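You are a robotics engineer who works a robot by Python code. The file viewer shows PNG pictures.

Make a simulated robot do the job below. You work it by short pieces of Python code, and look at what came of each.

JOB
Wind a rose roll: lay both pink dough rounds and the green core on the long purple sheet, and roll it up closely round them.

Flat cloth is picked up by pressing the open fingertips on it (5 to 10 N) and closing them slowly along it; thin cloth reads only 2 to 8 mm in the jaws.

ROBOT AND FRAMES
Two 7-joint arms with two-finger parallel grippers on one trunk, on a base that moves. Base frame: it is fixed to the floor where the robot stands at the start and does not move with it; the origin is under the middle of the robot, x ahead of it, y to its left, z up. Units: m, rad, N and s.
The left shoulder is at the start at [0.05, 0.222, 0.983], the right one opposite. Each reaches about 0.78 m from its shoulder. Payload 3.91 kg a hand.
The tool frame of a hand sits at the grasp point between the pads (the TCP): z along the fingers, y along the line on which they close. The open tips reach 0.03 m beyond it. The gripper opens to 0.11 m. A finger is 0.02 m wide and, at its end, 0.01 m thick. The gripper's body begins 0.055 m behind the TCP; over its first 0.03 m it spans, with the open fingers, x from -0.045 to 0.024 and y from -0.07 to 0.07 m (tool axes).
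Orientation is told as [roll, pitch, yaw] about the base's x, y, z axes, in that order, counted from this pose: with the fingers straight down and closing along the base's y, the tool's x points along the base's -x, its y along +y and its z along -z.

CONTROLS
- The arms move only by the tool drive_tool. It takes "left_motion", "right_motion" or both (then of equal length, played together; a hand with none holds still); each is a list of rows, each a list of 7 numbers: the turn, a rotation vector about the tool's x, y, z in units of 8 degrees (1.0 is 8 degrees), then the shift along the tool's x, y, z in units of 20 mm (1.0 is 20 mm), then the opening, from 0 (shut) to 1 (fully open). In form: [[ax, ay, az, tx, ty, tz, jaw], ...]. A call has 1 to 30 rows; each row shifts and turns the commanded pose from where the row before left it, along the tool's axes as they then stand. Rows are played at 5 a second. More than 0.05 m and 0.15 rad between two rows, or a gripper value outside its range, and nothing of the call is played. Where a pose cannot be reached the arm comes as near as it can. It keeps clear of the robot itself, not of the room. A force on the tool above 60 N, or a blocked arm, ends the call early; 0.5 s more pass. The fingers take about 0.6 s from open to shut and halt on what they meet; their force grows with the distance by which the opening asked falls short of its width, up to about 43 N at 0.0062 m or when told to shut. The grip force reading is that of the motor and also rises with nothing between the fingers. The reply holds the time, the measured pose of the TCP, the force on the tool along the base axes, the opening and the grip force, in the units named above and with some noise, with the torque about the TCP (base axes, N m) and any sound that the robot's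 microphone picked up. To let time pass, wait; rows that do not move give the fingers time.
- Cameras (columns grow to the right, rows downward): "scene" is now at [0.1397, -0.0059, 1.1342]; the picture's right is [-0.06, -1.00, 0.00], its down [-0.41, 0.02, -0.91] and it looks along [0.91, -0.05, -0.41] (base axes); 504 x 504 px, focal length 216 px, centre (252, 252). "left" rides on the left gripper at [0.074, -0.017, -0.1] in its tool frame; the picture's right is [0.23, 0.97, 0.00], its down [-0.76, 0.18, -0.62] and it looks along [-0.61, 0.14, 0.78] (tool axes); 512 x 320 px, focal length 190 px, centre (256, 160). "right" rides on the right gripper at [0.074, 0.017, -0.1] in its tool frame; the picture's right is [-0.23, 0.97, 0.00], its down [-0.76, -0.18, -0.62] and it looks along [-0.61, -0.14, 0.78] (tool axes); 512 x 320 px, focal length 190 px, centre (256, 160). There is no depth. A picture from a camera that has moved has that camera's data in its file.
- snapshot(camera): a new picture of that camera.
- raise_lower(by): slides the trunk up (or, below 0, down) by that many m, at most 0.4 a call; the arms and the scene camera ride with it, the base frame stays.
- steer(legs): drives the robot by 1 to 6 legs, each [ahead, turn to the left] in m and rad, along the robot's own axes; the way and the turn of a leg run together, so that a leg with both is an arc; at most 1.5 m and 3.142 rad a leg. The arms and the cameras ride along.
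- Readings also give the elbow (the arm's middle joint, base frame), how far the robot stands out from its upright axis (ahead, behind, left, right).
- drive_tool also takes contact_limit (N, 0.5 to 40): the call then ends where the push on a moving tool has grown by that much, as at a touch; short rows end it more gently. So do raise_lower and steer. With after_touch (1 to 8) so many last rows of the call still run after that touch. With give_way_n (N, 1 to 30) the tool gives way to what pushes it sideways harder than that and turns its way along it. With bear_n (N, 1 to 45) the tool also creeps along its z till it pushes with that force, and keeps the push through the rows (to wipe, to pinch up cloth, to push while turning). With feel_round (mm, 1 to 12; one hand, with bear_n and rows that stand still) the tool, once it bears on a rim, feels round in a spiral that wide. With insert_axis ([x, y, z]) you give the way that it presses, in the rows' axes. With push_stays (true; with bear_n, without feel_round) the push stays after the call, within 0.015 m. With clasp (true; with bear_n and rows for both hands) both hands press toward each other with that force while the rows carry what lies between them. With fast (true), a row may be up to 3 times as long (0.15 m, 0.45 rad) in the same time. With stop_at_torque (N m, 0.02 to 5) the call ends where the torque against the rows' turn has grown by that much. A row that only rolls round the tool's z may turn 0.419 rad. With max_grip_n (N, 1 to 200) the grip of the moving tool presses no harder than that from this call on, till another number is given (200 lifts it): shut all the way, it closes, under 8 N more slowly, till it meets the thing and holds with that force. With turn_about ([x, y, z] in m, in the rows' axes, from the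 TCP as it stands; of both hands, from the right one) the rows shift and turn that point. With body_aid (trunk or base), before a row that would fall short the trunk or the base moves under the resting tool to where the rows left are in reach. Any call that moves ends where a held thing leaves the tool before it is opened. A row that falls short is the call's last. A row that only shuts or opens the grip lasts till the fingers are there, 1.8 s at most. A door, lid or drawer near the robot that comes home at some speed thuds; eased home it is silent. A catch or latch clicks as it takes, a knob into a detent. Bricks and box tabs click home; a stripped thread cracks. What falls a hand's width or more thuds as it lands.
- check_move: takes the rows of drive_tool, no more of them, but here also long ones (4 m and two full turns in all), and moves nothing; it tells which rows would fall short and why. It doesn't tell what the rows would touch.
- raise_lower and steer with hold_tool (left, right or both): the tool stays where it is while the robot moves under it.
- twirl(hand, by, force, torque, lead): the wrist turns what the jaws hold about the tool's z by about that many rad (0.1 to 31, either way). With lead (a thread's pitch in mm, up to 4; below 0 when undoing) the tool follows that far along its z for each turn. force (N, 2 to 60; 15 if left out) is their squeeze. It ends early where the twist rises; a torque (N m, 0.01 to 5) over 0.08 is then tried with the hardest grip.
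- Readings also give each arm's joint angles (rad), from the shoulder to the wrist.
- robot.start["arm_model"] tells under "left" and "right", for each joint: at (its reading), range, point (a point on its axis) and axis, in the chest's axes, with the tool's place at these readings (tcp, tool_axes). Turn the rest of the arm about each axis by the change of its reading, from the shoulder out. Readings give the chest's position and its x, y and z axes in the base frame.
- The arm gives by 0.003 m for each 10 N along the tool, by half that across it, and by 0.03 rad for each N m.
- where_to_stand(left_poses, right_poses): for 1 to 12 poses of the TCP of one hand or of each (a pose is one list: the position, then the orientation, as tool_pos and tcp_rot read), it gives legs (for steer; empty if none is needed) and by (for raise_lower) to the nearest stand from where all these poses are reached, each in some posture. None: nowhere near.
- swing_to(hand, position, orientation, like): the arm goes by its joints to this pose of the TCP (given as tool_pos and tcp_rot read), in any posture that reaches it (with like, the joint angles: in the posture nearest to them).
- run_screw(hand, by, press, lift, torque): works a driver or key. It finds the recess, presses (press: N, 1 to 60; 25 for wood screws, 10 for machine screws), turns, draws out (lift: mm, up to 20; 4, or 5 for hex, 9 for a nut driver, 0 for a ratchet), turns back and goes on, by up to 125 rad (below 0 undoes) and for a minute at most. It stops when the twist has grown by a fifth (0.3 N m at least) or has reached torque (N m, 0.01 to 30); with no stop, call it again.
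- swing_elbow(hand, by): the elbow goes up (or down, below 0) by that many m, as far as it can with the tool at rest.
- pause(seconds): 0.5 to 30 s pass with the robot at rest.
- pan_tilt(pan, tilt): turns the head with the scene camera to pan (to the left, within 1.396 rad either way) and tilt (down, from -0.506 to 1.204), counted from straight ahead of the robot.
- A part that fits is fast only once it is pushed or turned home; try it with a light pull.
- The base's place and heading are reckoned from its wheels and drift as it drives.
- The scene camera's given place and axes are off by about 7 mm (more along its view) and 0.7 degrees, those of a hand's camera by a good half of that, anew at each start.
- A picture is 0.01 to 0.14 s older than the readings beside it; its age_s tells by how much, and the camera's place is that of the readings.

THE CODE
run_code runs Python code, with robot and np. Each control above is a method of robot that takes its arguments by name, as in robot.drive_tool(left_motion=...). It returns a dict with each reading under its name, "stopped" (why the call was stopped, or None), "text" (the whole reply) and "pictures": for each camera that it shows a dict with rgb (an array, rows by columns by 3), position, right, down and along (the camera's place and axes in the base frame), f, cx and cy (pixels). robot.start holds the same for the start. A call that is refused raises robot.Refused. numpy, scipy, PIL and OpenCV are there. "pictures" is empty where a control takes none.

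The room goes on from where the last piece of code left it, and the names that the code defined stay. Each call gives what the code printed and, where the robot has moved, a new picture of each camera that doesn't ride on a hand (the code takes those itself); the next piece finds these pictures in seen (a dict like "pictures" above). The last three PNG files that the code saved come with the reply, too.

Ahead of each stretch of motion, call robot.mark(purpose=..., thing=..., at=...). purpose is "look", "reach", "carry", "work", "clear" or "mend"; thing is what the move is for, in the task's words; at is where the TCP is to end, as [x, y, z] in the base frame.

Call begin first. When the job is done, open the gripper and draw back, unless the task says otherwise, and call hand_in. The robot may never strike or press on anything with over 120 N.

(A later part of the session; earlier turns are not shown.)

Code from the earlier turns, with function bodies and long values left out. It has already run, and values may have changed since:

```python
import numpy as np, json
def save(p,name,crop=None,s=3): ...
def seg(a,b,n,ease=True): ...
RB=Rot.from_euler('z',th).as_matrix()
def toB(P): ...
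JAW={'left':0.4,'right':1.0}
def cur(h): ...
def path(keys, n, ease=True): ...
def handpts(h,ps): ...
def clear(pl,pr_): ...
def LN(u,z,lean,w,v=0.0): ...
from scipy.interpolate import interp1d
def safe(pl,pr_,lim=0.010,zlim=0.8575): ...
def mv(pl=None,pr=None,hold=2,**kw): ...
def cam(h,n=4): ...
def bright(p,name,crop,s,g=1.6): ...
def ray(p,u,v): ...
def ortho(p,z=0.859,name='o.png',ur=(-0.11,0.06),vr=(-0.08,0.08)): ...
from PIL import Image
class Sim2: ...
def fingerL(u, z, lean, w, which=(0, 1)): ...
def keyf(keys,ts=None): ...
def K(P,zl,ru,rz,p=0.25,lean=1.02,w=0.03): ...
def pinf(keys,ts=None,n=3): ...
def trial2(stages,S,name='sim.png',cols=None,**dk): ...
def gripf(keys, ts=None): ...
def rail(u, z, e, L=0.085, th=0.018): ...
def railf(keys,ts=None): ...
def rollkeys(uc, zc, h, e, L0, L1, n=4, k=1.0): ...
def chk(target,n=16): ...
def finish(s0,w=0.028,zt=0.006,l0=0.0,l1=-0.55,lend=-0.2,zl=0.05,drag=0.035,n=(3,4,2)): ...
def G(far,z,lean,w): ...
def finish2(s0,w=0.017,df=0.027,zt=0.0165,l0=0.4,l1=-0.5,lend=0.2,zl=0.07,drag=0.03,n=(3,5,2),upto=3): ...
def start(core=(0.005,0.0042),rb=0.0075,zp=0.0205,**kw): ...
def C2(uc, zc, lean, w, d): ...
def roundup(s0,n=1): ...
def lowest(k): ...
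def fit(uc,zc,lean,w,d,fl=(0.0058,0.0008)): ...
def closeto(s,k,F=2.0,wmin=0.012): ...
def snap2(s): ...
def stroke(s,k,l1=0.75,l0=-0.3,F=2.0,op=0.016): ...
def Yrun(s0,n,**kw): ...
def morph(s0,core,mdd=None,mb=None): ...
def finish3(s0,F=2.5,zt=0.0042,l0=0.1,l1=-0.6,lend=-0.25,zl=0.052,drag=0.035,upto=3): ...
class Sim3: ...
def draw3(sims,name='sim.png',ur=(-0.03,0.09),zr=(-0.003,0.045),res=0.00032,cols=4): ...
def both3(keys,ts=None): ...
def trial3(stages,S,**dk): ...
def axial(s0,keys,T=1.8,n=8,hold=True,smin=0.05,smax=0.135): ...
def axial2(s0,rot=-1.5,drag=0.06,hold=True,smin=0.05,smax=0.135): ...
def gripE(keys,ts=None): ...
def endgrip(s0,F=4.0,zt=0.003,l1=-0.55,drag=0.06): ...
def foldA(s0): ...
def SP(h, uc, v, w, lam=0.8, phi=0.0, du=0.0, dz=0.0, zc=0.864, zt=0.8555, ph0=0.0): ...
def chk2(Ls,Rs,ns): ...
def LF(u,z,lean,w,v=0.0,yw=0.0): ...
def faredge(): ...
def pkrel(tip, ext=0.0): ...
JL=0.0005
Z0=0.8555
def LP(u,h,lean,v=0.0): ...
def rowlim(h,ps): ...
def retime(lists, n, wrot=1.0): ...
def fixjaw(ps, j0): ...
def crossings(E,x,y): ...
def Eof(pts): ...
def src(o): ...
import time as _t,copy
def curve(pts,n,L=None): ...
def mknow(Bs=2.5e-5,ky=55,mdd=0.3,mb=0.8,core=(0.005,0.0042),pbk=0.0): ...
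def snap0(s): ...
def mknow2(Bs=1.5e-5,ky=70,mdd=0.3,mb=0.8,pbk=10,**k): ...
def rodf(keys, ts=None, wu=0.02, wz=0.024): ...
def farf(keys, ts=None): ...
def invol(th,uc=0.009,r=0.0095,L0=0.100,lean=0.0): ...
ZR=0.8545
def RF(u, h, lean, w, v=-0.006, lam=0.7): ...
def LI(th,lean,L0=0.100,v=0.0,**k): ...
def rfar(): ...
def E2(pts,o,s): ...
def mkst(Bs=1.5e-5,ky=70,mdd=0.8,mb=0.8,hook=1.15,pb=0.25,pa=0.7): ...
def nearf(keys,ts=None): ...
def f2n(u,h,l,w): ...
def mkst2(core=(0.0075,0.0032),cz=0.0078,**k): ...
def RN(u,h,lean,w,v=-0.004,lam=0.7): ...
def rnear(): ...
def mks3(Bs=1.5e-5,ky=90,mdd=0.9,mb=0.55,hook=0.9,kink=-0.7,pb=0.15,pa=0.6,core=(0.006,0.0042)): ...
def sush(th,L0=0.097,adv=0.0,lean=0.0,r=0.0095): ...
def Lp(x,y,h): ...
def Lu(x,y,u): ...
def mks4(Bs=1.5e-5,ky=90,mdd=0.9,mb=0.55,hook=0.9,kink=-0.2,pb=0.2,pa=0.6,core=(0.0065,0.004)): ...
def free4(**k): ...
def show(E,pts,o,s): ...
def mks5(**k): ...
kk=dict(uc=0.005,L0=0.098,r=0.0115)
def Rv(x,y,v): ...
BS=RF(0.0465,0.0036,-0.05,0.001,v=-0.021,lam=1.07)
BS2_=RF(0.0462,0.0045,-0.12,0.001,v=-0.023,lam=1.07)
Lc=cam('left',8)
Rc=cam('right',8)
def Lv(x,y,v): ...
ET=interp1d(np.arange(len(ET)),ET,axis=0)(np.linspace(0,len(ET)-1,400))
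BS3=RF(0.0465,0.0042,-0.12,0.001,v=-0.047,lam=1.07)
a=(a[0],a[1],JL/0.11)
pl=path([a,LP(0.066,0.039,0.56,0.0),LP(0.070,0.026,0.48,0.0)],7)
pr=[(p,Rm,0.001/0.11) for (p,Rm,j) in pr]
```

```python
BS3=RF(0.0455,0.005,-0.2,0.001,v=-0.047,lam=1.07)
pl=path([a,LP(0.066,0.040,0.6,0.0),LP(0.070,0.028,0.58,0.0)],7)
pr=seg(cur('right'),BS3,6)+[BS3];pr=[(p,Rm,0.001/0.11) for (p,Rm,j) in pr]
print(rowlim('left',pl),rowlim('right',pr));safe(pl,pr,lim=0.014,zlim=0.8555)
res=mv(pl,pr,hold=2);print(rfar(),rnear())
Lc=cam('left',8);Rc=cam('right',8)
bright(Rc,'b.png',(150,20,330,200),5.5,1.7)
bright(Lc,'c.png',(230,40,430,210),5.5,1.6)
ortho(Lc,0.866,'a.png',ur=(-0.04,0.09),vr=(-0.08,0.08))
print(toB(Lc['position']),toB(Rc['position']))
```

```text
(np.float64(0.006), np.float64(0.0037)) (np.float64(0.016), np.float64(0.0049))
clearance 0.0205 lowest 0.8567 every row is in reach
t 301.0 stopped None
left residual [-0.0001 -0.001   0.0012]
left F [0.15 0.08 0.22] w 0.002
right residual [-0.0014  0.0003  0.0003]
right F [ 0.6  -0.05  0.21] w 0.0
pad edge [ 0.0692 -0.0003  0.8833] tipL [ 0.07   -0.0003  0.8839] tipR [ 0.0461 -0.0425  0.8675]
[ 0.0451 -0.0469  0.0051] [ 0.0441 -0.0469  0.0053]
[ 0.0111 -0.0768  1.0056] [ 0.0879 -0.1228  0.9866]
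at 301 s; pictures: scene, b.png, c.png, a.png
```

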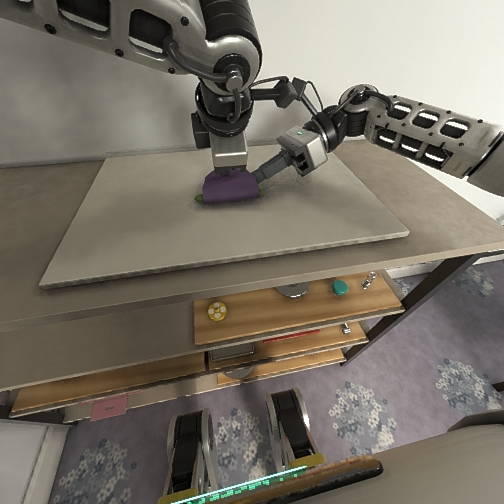

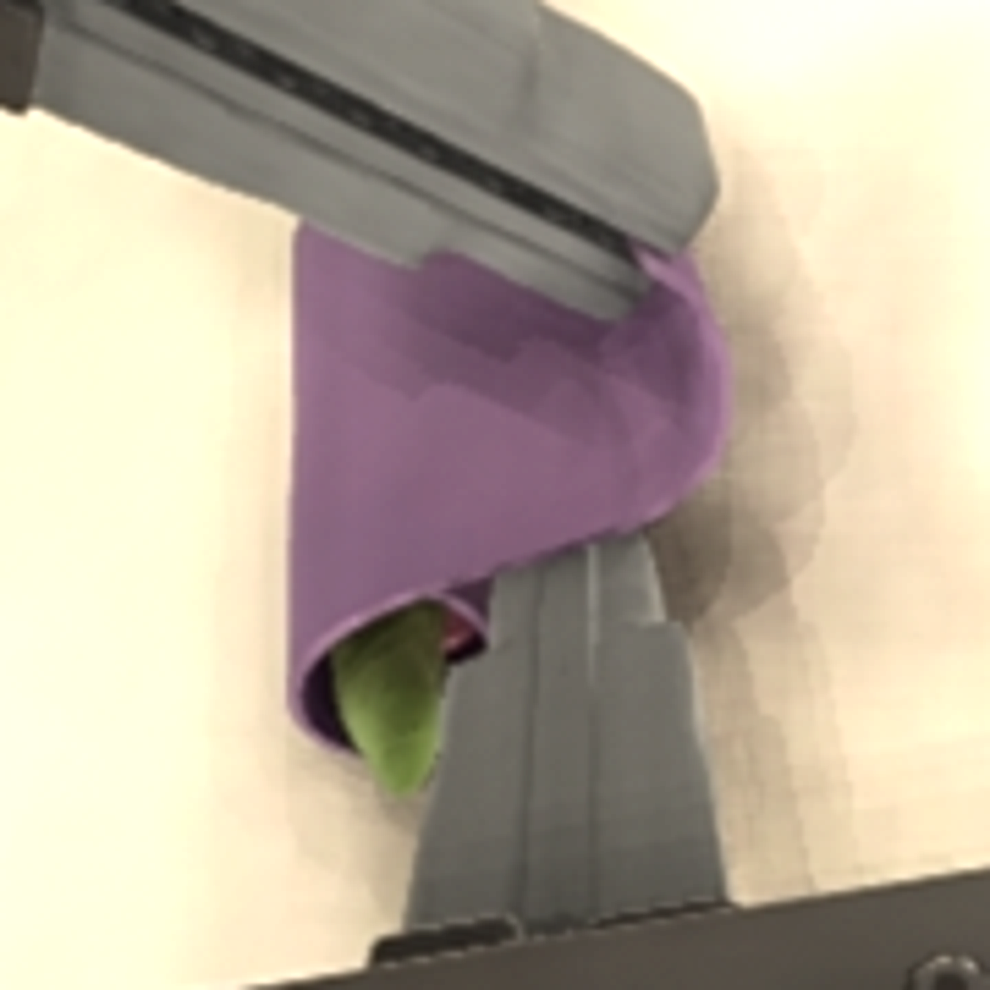

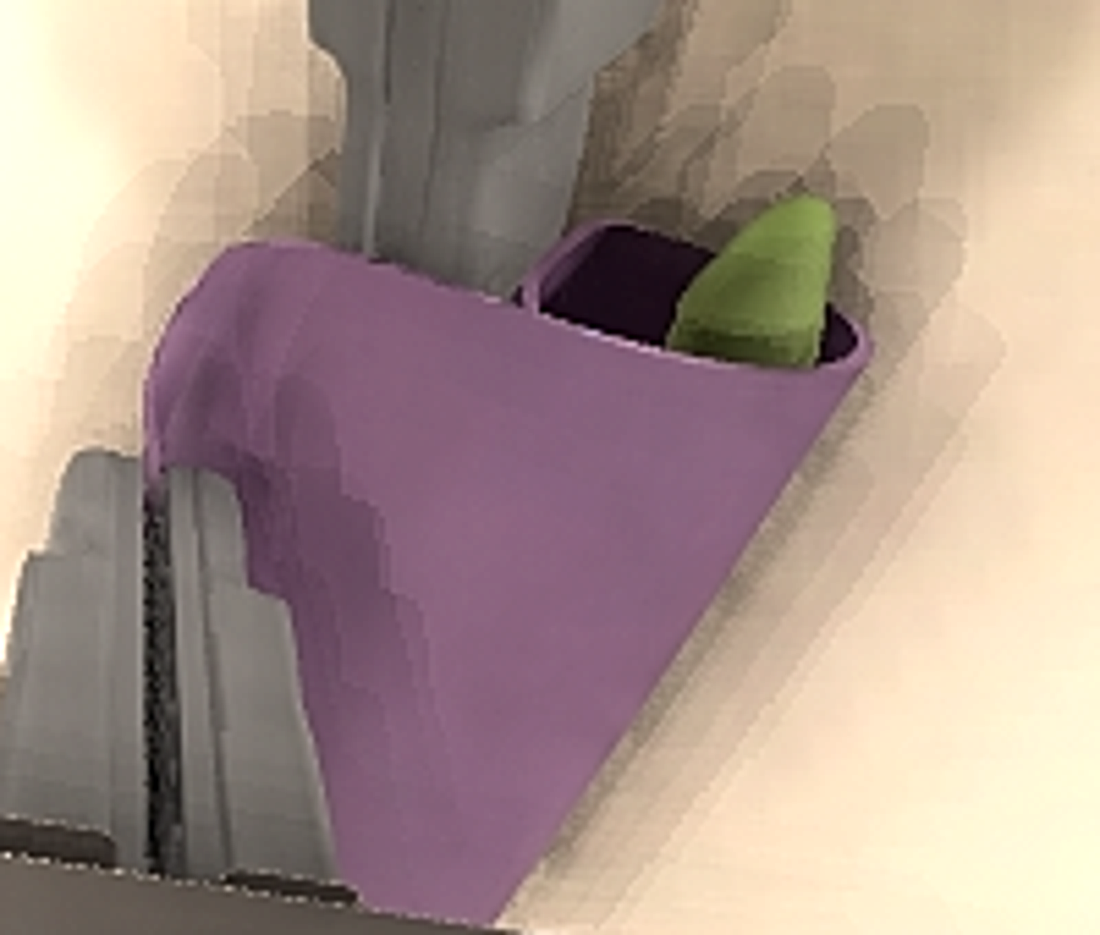

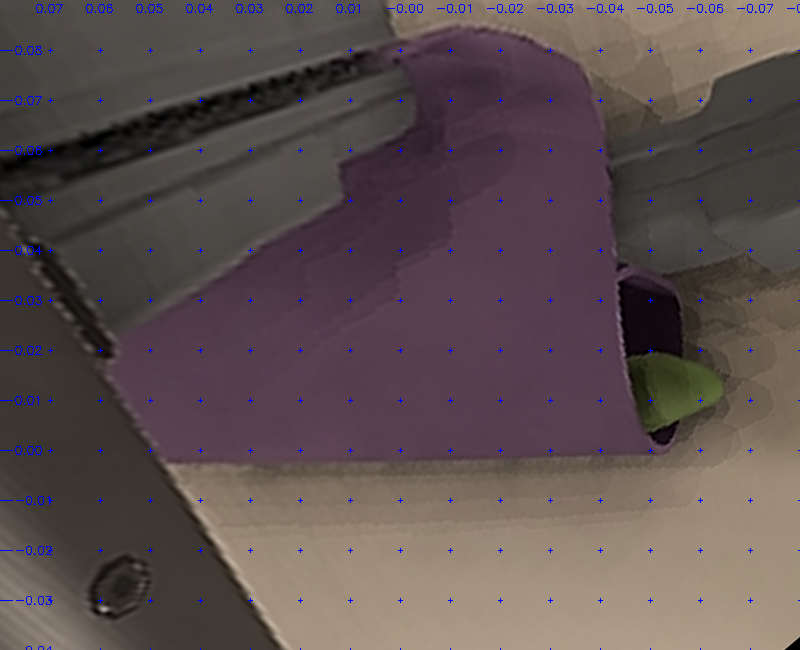

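```python
def EP(h,uc,v,w,hn,ph=0.35,lam=0.8):
    # end pinch: middle between the pads at u=uc, lower tip corner at v; near pad's lower corner hn above the board
    return SP(h,uc,v,w,lam=lam,zt=ZR+hn+w/2*np.sin(ph),ph0=ph)
a=cur('left');a=(a[0],a[1],JL/0.11)
l1=LP(0.074,0.018,0.52,0.0)
def LNN(u,h,lean,w,v=0.0): return LN(u,Z0+h,lean,w,v)
LPRE=EP('left',0.016,0.056,0.056,0.022);RPRE=EP('right',0.016,-0.060,0.056,0.022)
pl=[a]*2+seg(a,l1,3)+[LNN(0.0735,0.018,0.50,0.012),LNN(0.073,0.019,0.48,0.024)]
pl+=path([pl[-1],LNN(0.068,0.040,0.45,0.03,0.004),EP('left',0.045,0.035,0.05,0.042,ph=0.4,lam=0.45),LPRE],12)
pr=path([cur('right'),RF(0.048,0.008,-0.18,0.004,v=-0.066,lam=1.05),RF(0.055,0.028,-0.12,0.03,v=-0.088,lam=0.98)],8)
pr+=path([pr[-1],EP('right',0.028,-0.082,0.05,0.026,ph=0.12,lam=0.88),RPRE],11)
pl=fixjaw(pl,JL/0.11);pr=fixjaw(pr,JAW['right'])
print(len(pl),len(pr),rowlim('left',pl),rowlim('right',pr),[round(float(p[2])*0.11,4) for p in pl],[round(float(p[2])*0.11,4) for p in pr])
print([clear(x,y)[0] for x,y in zip(pl,pr)]);safe(pl,pr,lim=0.014,zlim=0.8555)
for x,y in zip(pl,pr): print(toB(x[0]+0.03*x[1][:,2]).round(3),toB(y[0]+0.03*y[1][:,2]).round(3))
```

```text
19 19 (np.float64(0.135), np.float64(0.0139)) (np.float64(0.061), np.float64(0.0077)) [0.0005, 0.0005, 0.0005, 0.0005, 0.0005, 0.012, 0.024, 0.024, 0.0293, 0.0332, 0.0379, 0.0428, 0.0472, 0.0502, 0.0502, 0.056, 0.056, 0.056, 0.056] [0.001, 0.001, 0.001, 0.0071, 0.0125, 0.0192, 0.0255, 0.03, 0.03, 0.0371, 0.0419, 0.0464, 0.0497, 0.0497, 0.056, 0.056, 0.056, 0.056, 0.056]
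[0.0295, 0.0315, 0.0313, 0.0322, 0.0337, 0.0309, 0.0289, 0.0297, 0.0298, 0.0327, 0.0417, 0.0572, 0.0766, 0.0865, 0.0883, 0.0887, 0.0892, 0.0894, 0.0895]
clearance 0.0289 lowest 0.8571 every row is in reach
[ 0.07  -0.     0.884] [ 0.047 -0.047  0.868]
[ 0.07  -0.     0.884] [ 0.047 -0.054  0.869]
[ 0.071 -0.     0.881] [ 0.047 -0.061  0.87 ]
[ 0.073 -0.     0.877] [ 0.047 -0.068  0.873]
[ 0.074 -0.     0.874] [ 0.045 -0.074  0.878]
[0.079 0.    0.876] [ 0.044 -0.078  0.883]
[0.084 0.    0.88 ] [ 0.042 -0.081  0.888]
[0.083 0.001 0.89 ] [ 0.041 -0.083  0.892]
[0.082 0.003 0.901] [ 0.039 -0.083  0.891]
[0.079 0.007 0.904] [ 0.037 -0.082  0.891]
[0.073 0.011 0.905] [ 0.034 -0.081  0.891]
[0.063 0.016 0.907] [ 0.031 -0.079  0.89 ]
[0.052 0.022 0.909] [ 0.028 -0.077  0.89 ]
[0.043 0.027 0.91 ] [ 0.024 -0.074  0.89 ]
[0.035 0.033 0.909] [ 0.021 -0.07   0.891]
[0.028 0.038 0.905] [ 0.019 -0.065  0.891]
[0.022 0.043 0.9  ] [ 0.017 -0.06   0.891]
[0.017 0.047 0.895] [ 0.015 -0.057  0.892]
[0.014 0.05  0.892] [ 0.014 -0.054  0.892]
at 301 s; pictures: scene
```

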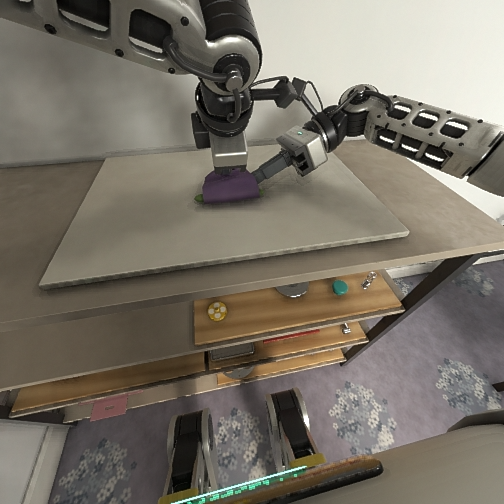

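```python
def overroll(h,ps,u=(-0.005,0.045),v=(-0.055,0.05)):
    P=toB(handpts(h,ps));m=(P[:,0]>u[0])&(P[:,0]<u[1])&(P[:,1]>v[0])&(P[:,1]<v[1])
    return round(float(P[m,2].min()-ZR),3) if m.any() else None
pl=[a]*2+seg(a,l1,3)+[LNN(0.0735,0.018,0.50,0.012),LNN(0.073,0.019,0.48,0.024)]
pl+=path([pl[-1],LNN(0.068,0.046,0.45,0.03,0.004),EP('left',0.045,0.036,0.05,0.050,ph=0.4,lam=0.45),EP('left',0.022,0.052,0.056,0.040,lam=0.72),LPRE],13)
pl=fixjaw(pl,JL/0.11);pr=pr+[pr[-1]]
print([overroll('left',p) for p in pl]);print([overroll('right',p) for p in pr])
print(rowlim('left',pl));safe(pl,pr,lim=0.014,zlim=0.8555)
robot.mark(purpose='reach',thing='purple sheet: the two ends of the roll',at=[float(x) for x in pl[-1][0]])
res=mv(pl,pr,hold=2)
Lc=cam('left',8);Rc=cam('right',8)
save(Lc,'a.png',s=2.5);save(Rc,'b.png',s=2.5)
print(toB(Lc['position']),toB(Rc['position']))
```

```text
[0.04, 0.04, 0.038, 0.034, 0.036, 0.037, 0.038, 0.049, 0.057, 0.062, 0.062, 0.045, 0.045, 0.046, 0.046, 0.042, 0.045, 0.062, 0.054, 0.047]
[0.005, 0.015, None, None, None, None, None, None, None, None, None, None, None, None, None, None, 0.052, 0.05, 0.047, 0.047]
(np.float64(0.129), np.float64(0.0137))
clearance 0.0288 lowest 0.8571 every row is in reach
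t 305.5 stopped None
left residual [-0.002   0.0015  0.0001]
left F [-0.03 -0.07 -0.16] w 0.0563
right residual [0.0001 0.0003 0.0006]
right F [ 0.26 -0.12 -0.09] w 0.0559
pad edge [-0.0133  0.0502  0.8825] tipL [0.0132 0.0502 0.8922] tipR [ 0.0138 -0.0536  0.8924]
[-0.0212  0.093   1.0375] [-0.0186 -0.0975  1.0317]
at 306 s; pictures: scene, a.png, b.png
```

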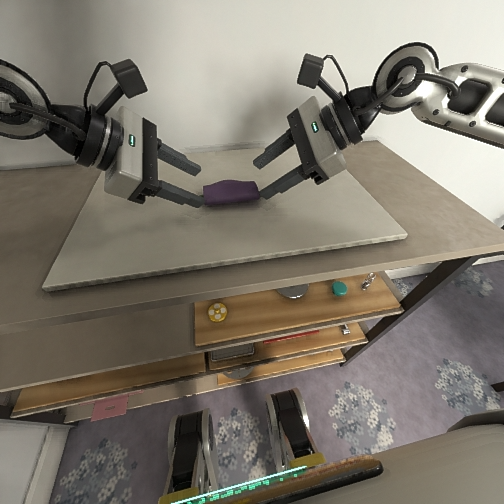

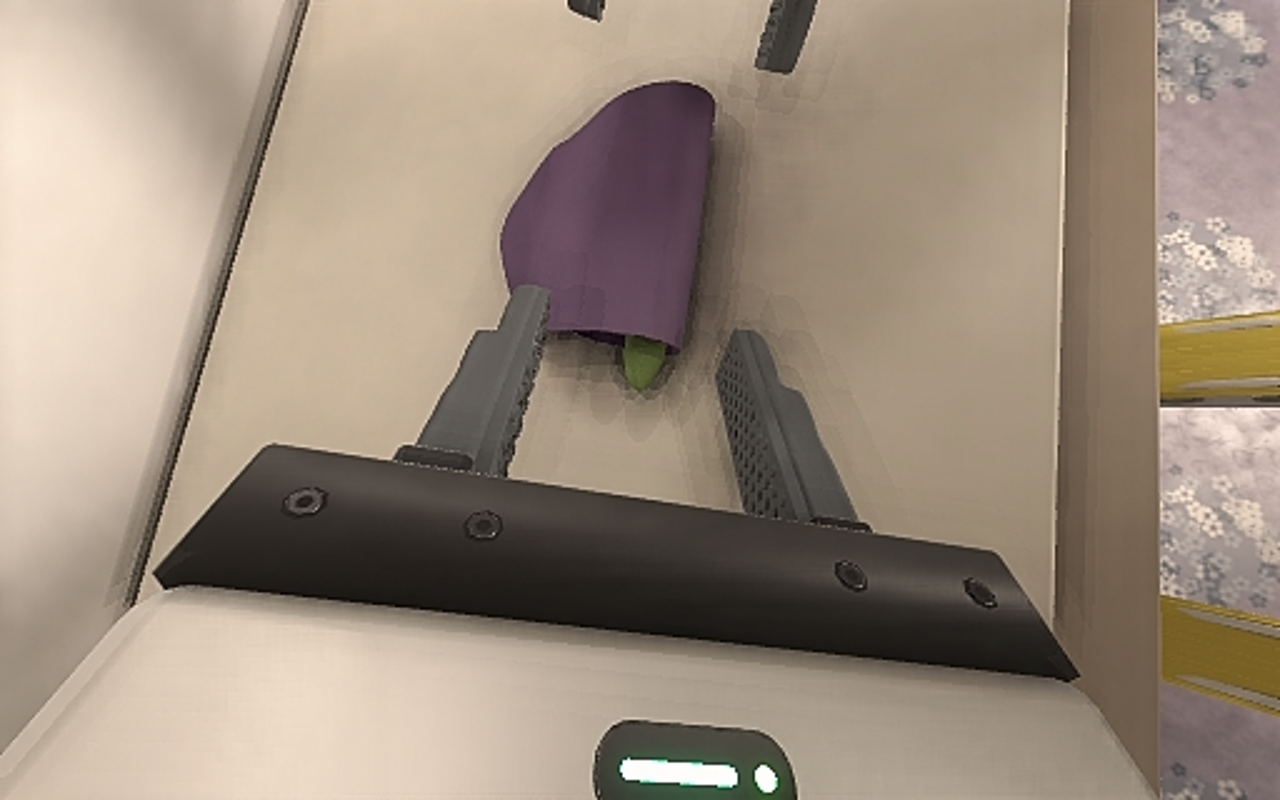

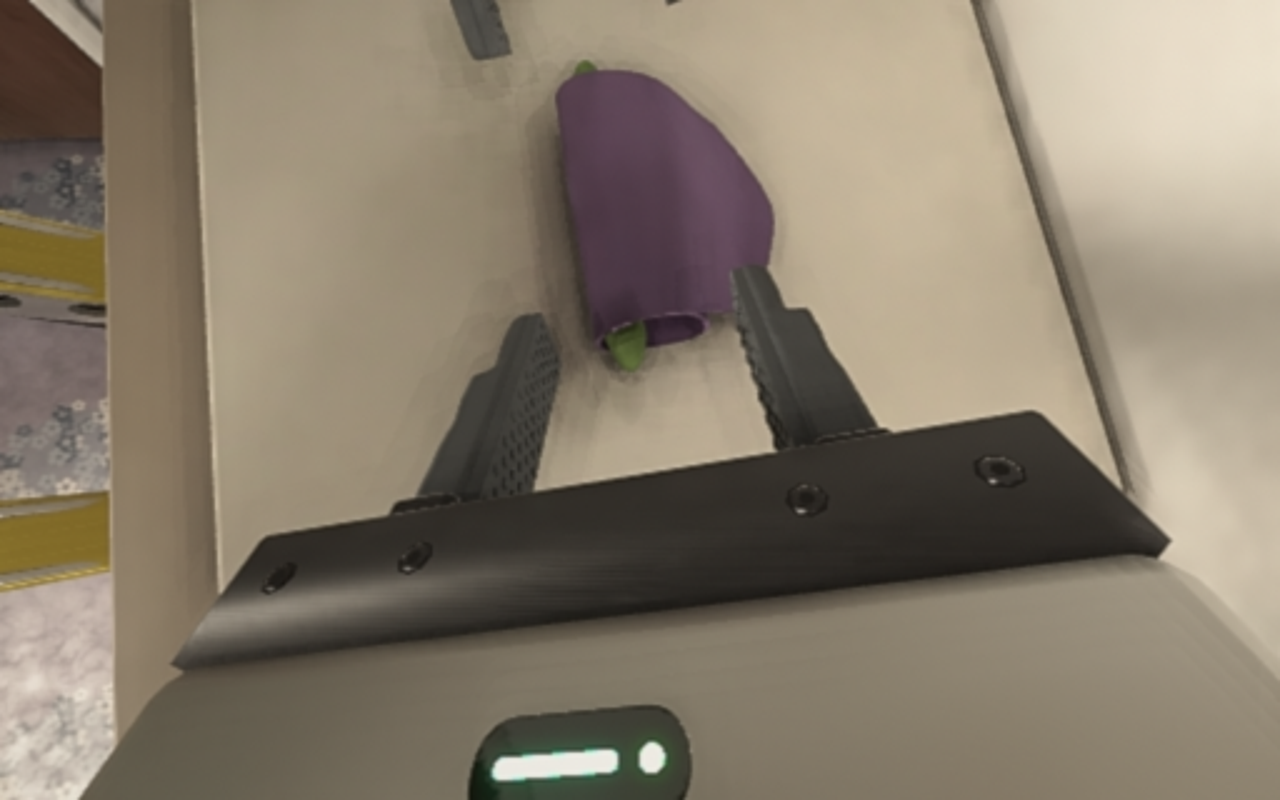

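```python
ortho(Lc,0.866,'a.png',ur=(-0.03,0.10),vr=(-0.08,0.08))
ortho(Rc,0.866,'b.png',ur=(-0.03,0.10),vr=(-0.08,0.08))
bright(Lc,'l.png',(190,20,300,170),5.5,1.8);bright(Rc,'r.png',(210,15,320,165),5.5,1.8)
im=Image.new('RGB',(1210,825));im.paste(Image.open('l.png'),(0,0));im.paste(Image.open('r.png'),(605,0));im.save('c.png')
for n_ in ('a.png','b.png'): Image.open(n_).save(n_)
```

```text
at 306 s; pictures: c.png, a.png, b.png
```

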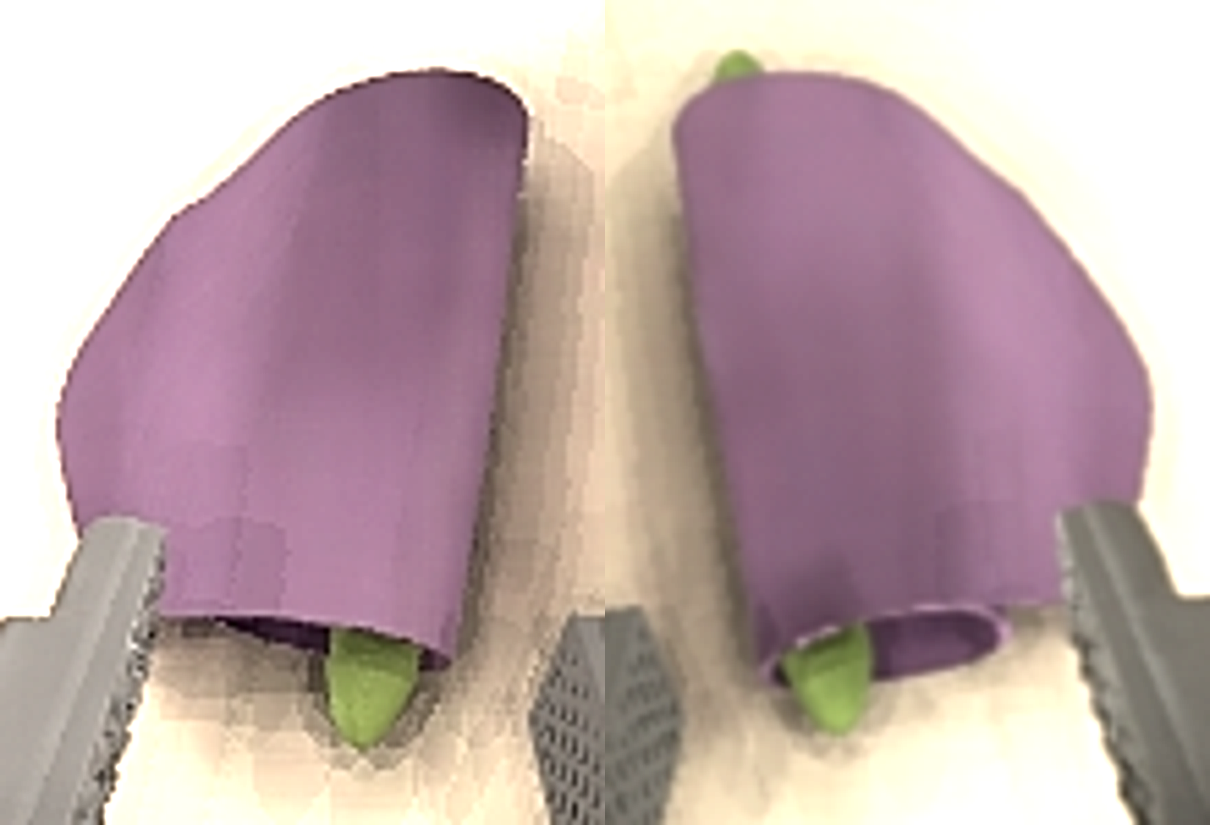

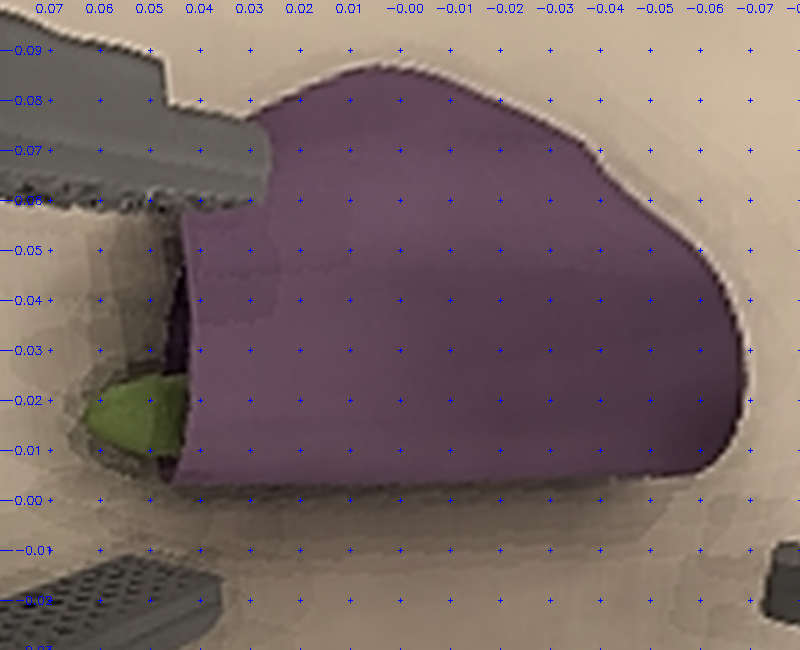

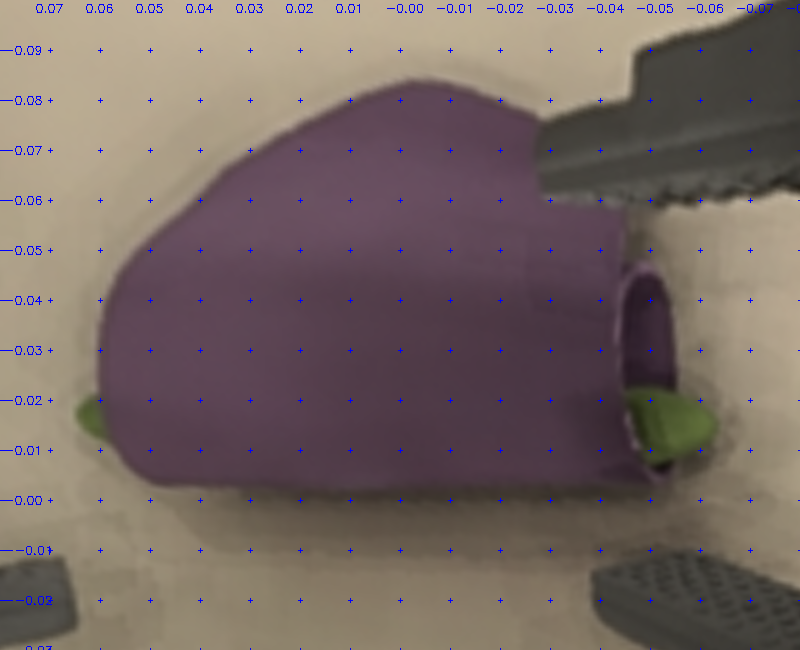

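```python
def E3(pts,o,s):
    LE=np.array([(o[0]+x/s,o[1]+y/s) for x,y in pts]);return interp1d(np.arange(len(LE)),LE,axis=0)(np.linspace(0,len(LE)-1,400))
# right edge: far silhouette in the left picture, near rim in the right picture
ER=E3([(527,125),(520,98),(490,77),(440,70),(390,75),(335,92),(280,132),(230,180),(178,213),(140,265),(85,345),(58,410),(62,470),(78,520)],(190,20),5.5)
print('right edge');show(ER,[(765-605,672),(785-605,645),(830-605,628),(880-605,614),(930-605,606),(980-605,604),(1020-605,604),(1055-605,602),(1140-605,500),(1152-605,420),(1140-605,350),(1080-605,265)],(210,15),5.5)
EL=E3([(448,655),(410,638),(350,626),(290,615),(230,613),(165,610)],(190,20),5.5)
print('left edge');show(EL,[(678-605,120),(695-605,95),(740-605,80),(800-605,73),(860-605,80),(905-605,98),(950-605,140),(985-605,172)],(210,15),5.5)
```

```text
right edge
(160, 672) [(0.004, -0.0528, 0.0164)]
(180, 645) [(0.006, -0.0513, 0.0248)]
(225, 628) [(0.0125, -0.0508, 0.0295)]
(275, 614) [(0.02, -0.05, 0.0312)]
(325, 606) [(0.028, -0.0494, 0.0307)]
(375, 604) [(0.0368, -0.0491, 0.0281)]
(415, 604) [(0.0455, -0.048, 0.0227)]
(450, 602) [(0.0545, -0.0463, 0.0165)]
(535, 500) [(0.0785, -0.0261, 0.0087)]
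(547, 420) [(0.0832, -0.0116, 0.0107)]
(535, 350) [(0.0772, -0.0039, 0.0215), (0.0915, 0.01, -0.0017)]
(475, 265) [(0.0555, -0.0045, 0.0458)]
left edge
(73, 120) [(0.0036, 0.0465, 0.0162)]
(90, 95) [(0.0065, 0.0467, 0.0212)]
(135, 80) [(0.0138, 0.0464, 0.0247)]
(195, 73) [(0.0237, 0.0461, 0.0265)]
(255, 80) [(0.0342, 0.0458, 0.0254)]
(300, 98) [(0.0429, 0.0454, 0.0221)]
(345, 140) [(0.0529, 0.0436, 0.0147)]
(380, 172) []
at 306 s; pictures: none, as the robot has not moved
```

```python
def mkw(Bs=1.1e-5,ky=100,mdd=0.8,mb=0.6):
    s=Sim3(Bs=Bs,ky=ky,mdd=mdd,mb=mb,cores=((0.0065,0.0038),(0.0005,0.0072)))
    Pp=curve([(0.087,0.003),(0.072,0.005),(0.058,0.0125),(0.046,0.022),(0.035,0.027),(0.023,0.028),(0.012,0.0245),(0.005,0.017),(0.0045,0.009),(0.009,0.003),(0.018,0.001),(0.032,0.001),(0.040,0.004),(0.0435,0.011),(0.040,0.0185),(0.031,0.023),(0.021,0.0225),(0.012,0.018)],63)
    Pb=curve([(0.060,0.0085),(0.046,0.0196),(0.035,0.0251),(0.023,0.0261),(0.013,0.0229),(0.0068,0.0163),(0.0064,0.0095),(0.009,0.0052)],26)
    Pa=curve([(0.0135,0.0211),(0.0086,0.0156),(0.0083,0.010),(0.012,0.0052),(0.019,0.0029),(0.031,0.0029),(0.0388,0.0056),(0.0416,0.011),(0.0386,0.0171),(0.031,0.0211)],26)
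    e=s.cp[0];s.X=np.r_[Pp,Pb,Pa,Pp[e]+[s.OFF,0]];s.l0=np.linalg.norm(s.X[s.sg+1]-s.X[s.sg],axis=1);th=Sim2.angles(s);s.th0=th
    b=s.bn;idx=np.where(s.id[b]==3,b-115+e[0],b);l=s.l0[0];d=(62-idx)*l;sh=(s.id[b]==0)|(s.id[b]==3);tp=th*0.15
    m=sh&(d>0.019)&(d<0.037);tp[m]=th[m]*0.6
    tp[s.id[b]==2]=th[s.id[b]==2]*0.5
    m=sh&(idx<6)&(idx>1);tp[m]=-np.sign(th[sh&(idx==20)][0])*0.07
    s.tp=tp;s.cz=np.array([0.0205+0.0088j,s.OFF+0.017+0.0095j]);s.ca=0.0;s.snaps=[];s.run(lambda x:[],0.4,1);return s
t0=_t.time();W0=[mkw(),mkw(Bs=1.5e-5,mdd=0.5,ky=80)];print(W0[0].l0[:62].sum(),_t.time()-t0)
def nearE(keys,ts=None):
    g=nearf(keys,ts);return lambda x:[q+1.0 for q in g(x)]
gk=[(-0.002,0.012,0.3,0.058),(0.001,0.0035,0.29,0.055),(0.0035,0.0025,0.18,0.044),(0.005,0.002,0.12,0.032),(0.006,0.002,0.10,0.0185)]
W1=[]
for s0 in W0:
    s=copy.deepcopy(s0);s.run(nearE(gk),0.8,3);W1.append(s)
draw3(W1,ur=(-0.02,0.10),zr=(-0.003,0.055));print(_t.time()-t0)
```

```text
0.18742543901511002 4.551570892333984
13.721763372421265
at 306 s; pictures: sim.png
```

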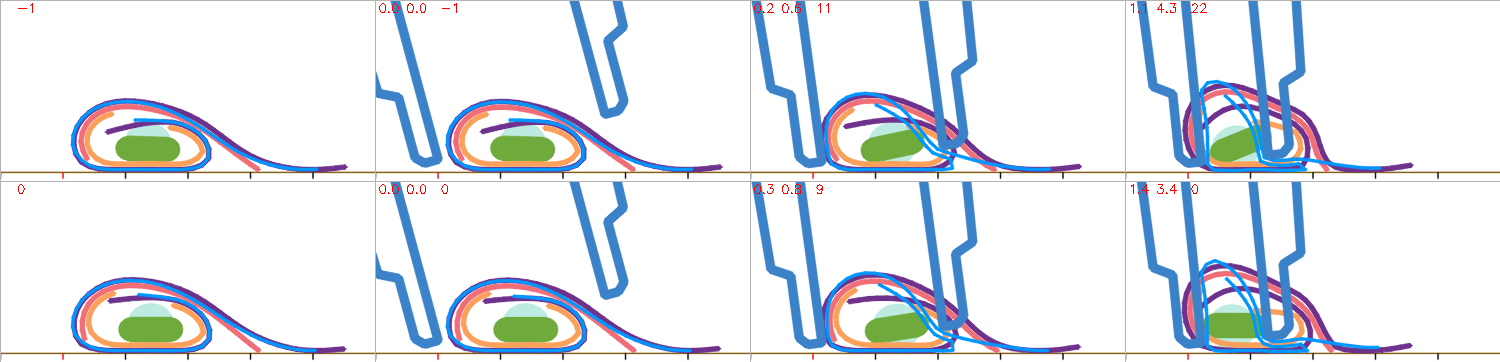

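```python
def mkw2(Bs=1.1e-5,ky=100,mdd=0.8,mb=0.6,core=(0.006,0.0045),pl_=0.15):
    r0=Sim3.run;Sim3.run=lambda *a,**b:None
    w=mkw(Bs=Bs,ky=ky,mdd=mdd,mb=mb);Sim3.run=r0
    s=Sim2(Bs=Bs,ky=ky,mdd=mdd,mb=mb,core=core);s.X=w.X[:115].copy();s.l0=np.linalg.norm(s.X[s.sg+1]-s.X[s.sg],axis=1);s.th0=s.angles()
    s.tp=w.tp[:len(s.bn)].copy();s.c=np.array([0.0205,0.0045+core[1],0.0]);s.cm=0.022;s.cI*=1.4;s.snaps=[];s.run(lambda x:[],0.3,0);return s
W2=[mkw2(),mkw2(Bs=1.5e-5,mdd=0.5,ky=80)]
def twof(keys,ts=None):
    # keys: near pad edge (u,h), far pad edge (u,h)
    f=keyf(keys,ts)
    def g(x):
        a,b,c,d=f(x);return fingerL(a,b,np.arctan2(d-b,c-a),np.hypot(c-a,d-b))
    return g
r1=[(0.040,0.032,0.094,0.012),(0.040,0.0205,0.092,0.004),(0.020,0.021,0.072,0.004),(-0.002,0.020,0.044,0.004)]
r2=[r1[-1],(-0.003,0.020,0.029,0.004)]
r3=[r2[-1],(0.015,0.021,0.042,0.006),(0.035,0.021,0.062,0.008),(0.052,0.018,0.08,0.008)]
WR_=trial2([(twof(r1),1.0,3,None),(twof(r2),0.3,2,None),(twof(r3),1.0,4,None),(None,0.4,1,None)],W2,cols=5,ur=(-0.04,0.10),zr=(-0.003,0.05),res=0.00047)
```

```text
turns [463, 537] time 36
at 306 s; pictures: sim.png
```

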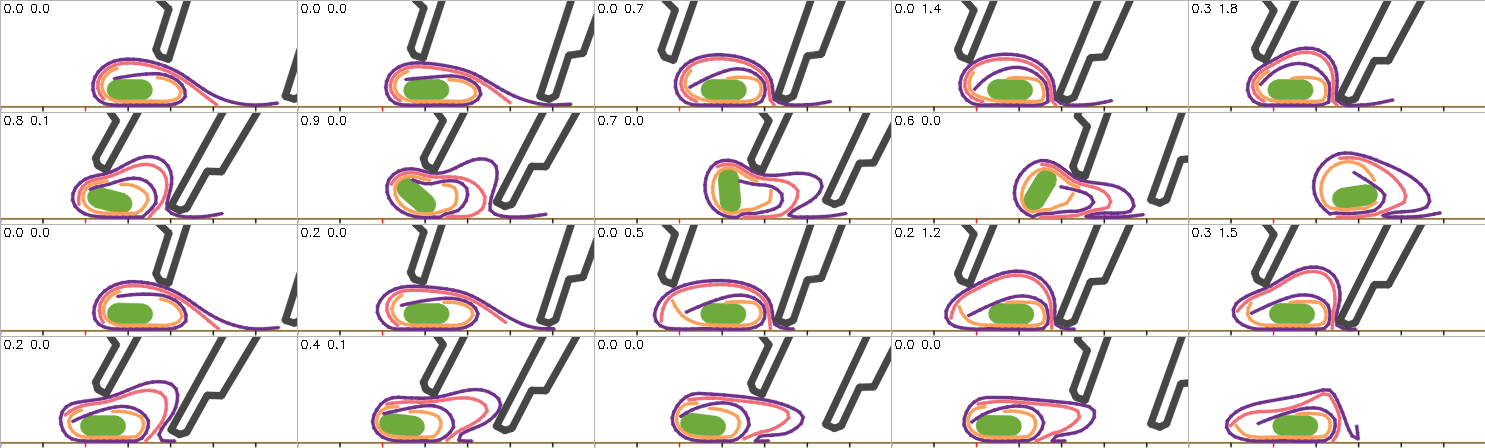

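```python
def twoE(keys,ts=None):
    g=twof(keys,ts);return lambda x:[q+1.0 for q in g(x)]
G1=[(-0.002,0.012,0.058,0.018),(0.0,0.0015,0.054,0.0035),(0.004,0.0015,0.046,0.003),(0.008,0.003,0.037,0.006),(0.010,0.003,0.029,0.007)]
G2=[(-0.002,0.012,0.052,0.034),(0.002,0.004,0.046,0.024),(0.005,0.004,0.037,0.018),(0.007,0.004,0.0245,0.0115)]
G3=[(-0.002,0.012,0.058,0.018),(0.0,0.0015,0.054,0.0035),(0.004,0.001,0.047,0.0028),(0.016,0.004,0.046,0.003),(0.025,0.004,0.044,0.003)]
t0=_t.time();WG=[]
for G_ in (G1,G2,G3):
    for s0 in W0:
        s=copy.deepcopy(s0);s.snaps=[];s.run(twoE(G_),0.9,3);up_=[G_[-1],tuple(np.array(G_[-1])+[0,0.03,0,0.03])];s.run(twoE(up_),0.5,1);WG.append(s)
draw3(WG,ur=(-0.02,0.10),zr=(-0.003,0.075),res=0.0004);print(_t.time()-t0)
```

```text
32.57760953903198
at 306 s; pictures: sim.png
```

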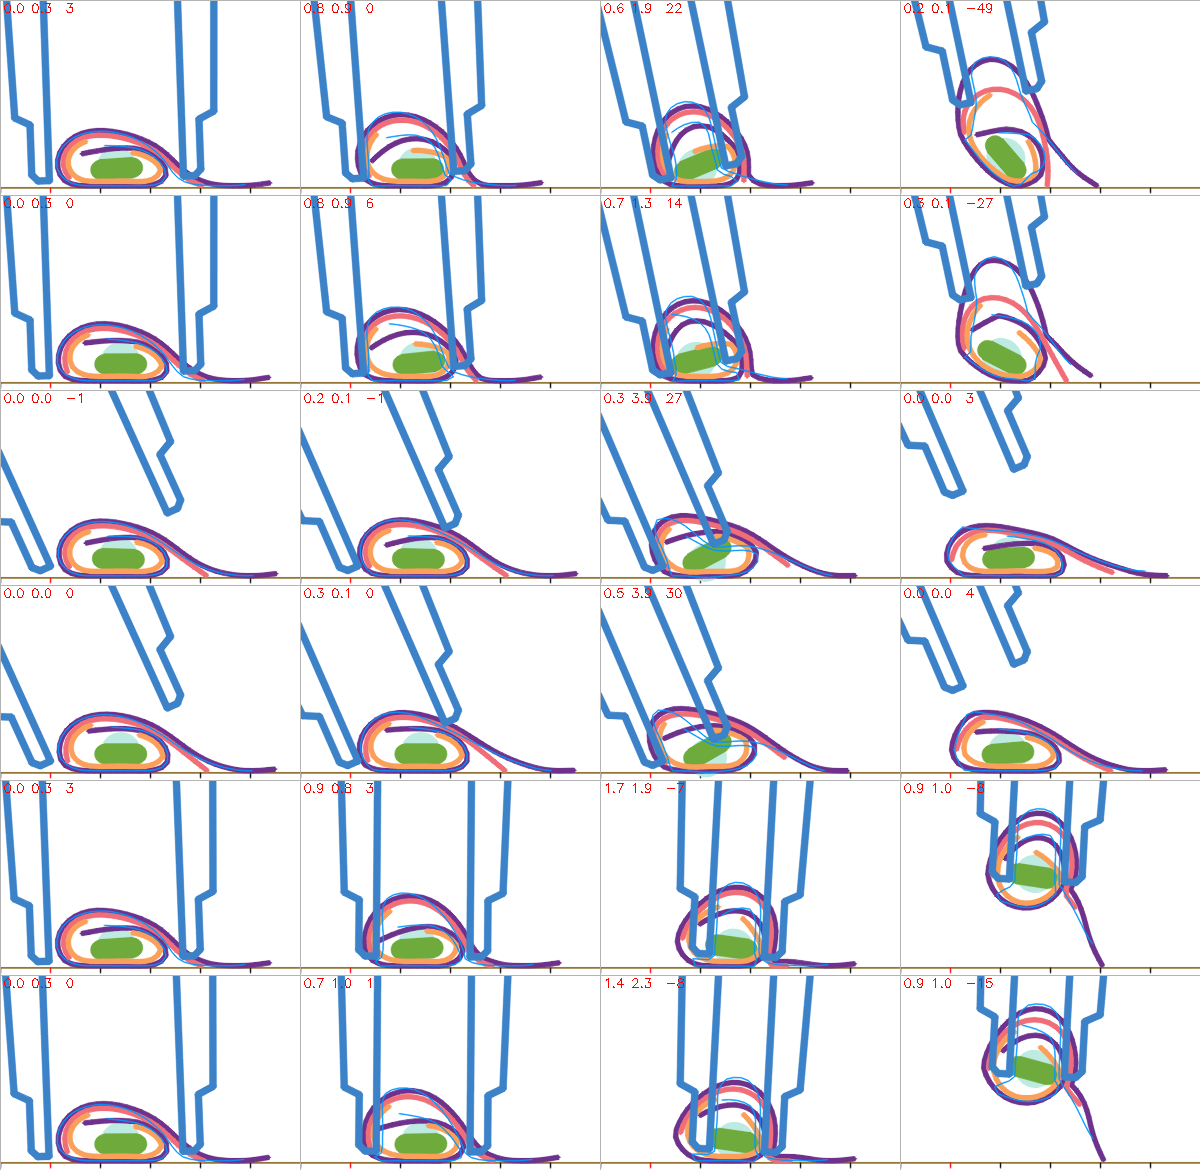

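```python
WG3=WG[4:6]
g0=(0.0345,0.0035,-0.05,0.019)
lay=[g0,(0.028,0.035,-0.2,0.019),(0.002,0.046,-0.75,0.019),(0.004,0.030,-0.8,0.019),(0.020,0.018,-0.7,0.019),(0.034,0.0105,-0.45,0.019)]
opn=[lay[-1],(0.030,0.014,-0.35,0.036),(0.030,0.014,-0.25,0.052)]
t0=_t.time();WL=[]
for s0 in WG3:
    s=copy.deepcopy(s0);s.snaps=[];s.run(gripE(lay),2.0,7);s.run(gripE(opn),0.5,2);s.run(lambda x:[],0.6,1);WL.append(s);print(s.turns())
draw3(WL,ur=(-0.04,0.08),zr=(-0.003,0.08),res=0.0004,cols=5);print(_t.time()-t0)
```

```text
365
342
25.710283756256104
at 306 s; pictures: sim.png
```

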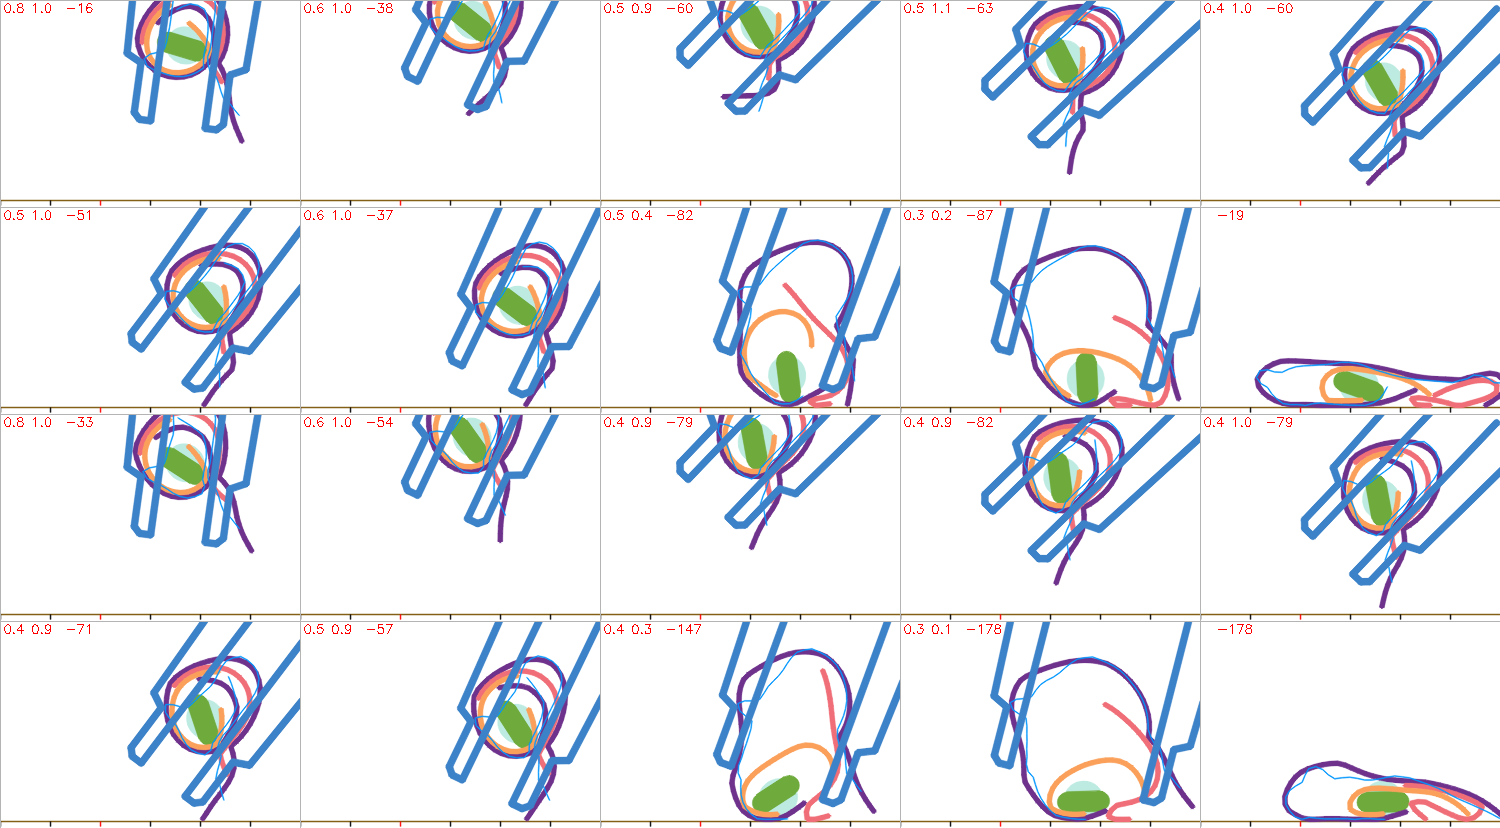

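```python
g0=(0.0345,0.0335,-0.0526,0.01903)
lay=[g0,(0.02,0.043,-0.4,0.019),(0.002,0.046,-0.8,0.019),(0.004,0.030,-0.8,0.019),(0.020,0.018,-0.7,0.019),(0.034,0.0105,-0.45,0.019)]
opn=[lay[-1],(0.030,0.014,-0.35,0.036),(0.030,0.014,-0.25,0.052)]
t0=_t.time();WL=[]
for s0 in WG3:
    s=copy.deepcopy(s0);s.snaps=[];s.run(gripE(lay),2.0,7);s.run(gripE(opn),0.5,2);s.run(lambda x:[],0.6,1);WL.append(s);print(s.turns())
draw3(WL,ur=(-0.04,0.08),zr=(-0.003,0.08),res=0.0004,cols=5);print(_t.time()-t0)
```

```text
588
568
40.819746255874634
at 306 s; pictures: sim.png
```

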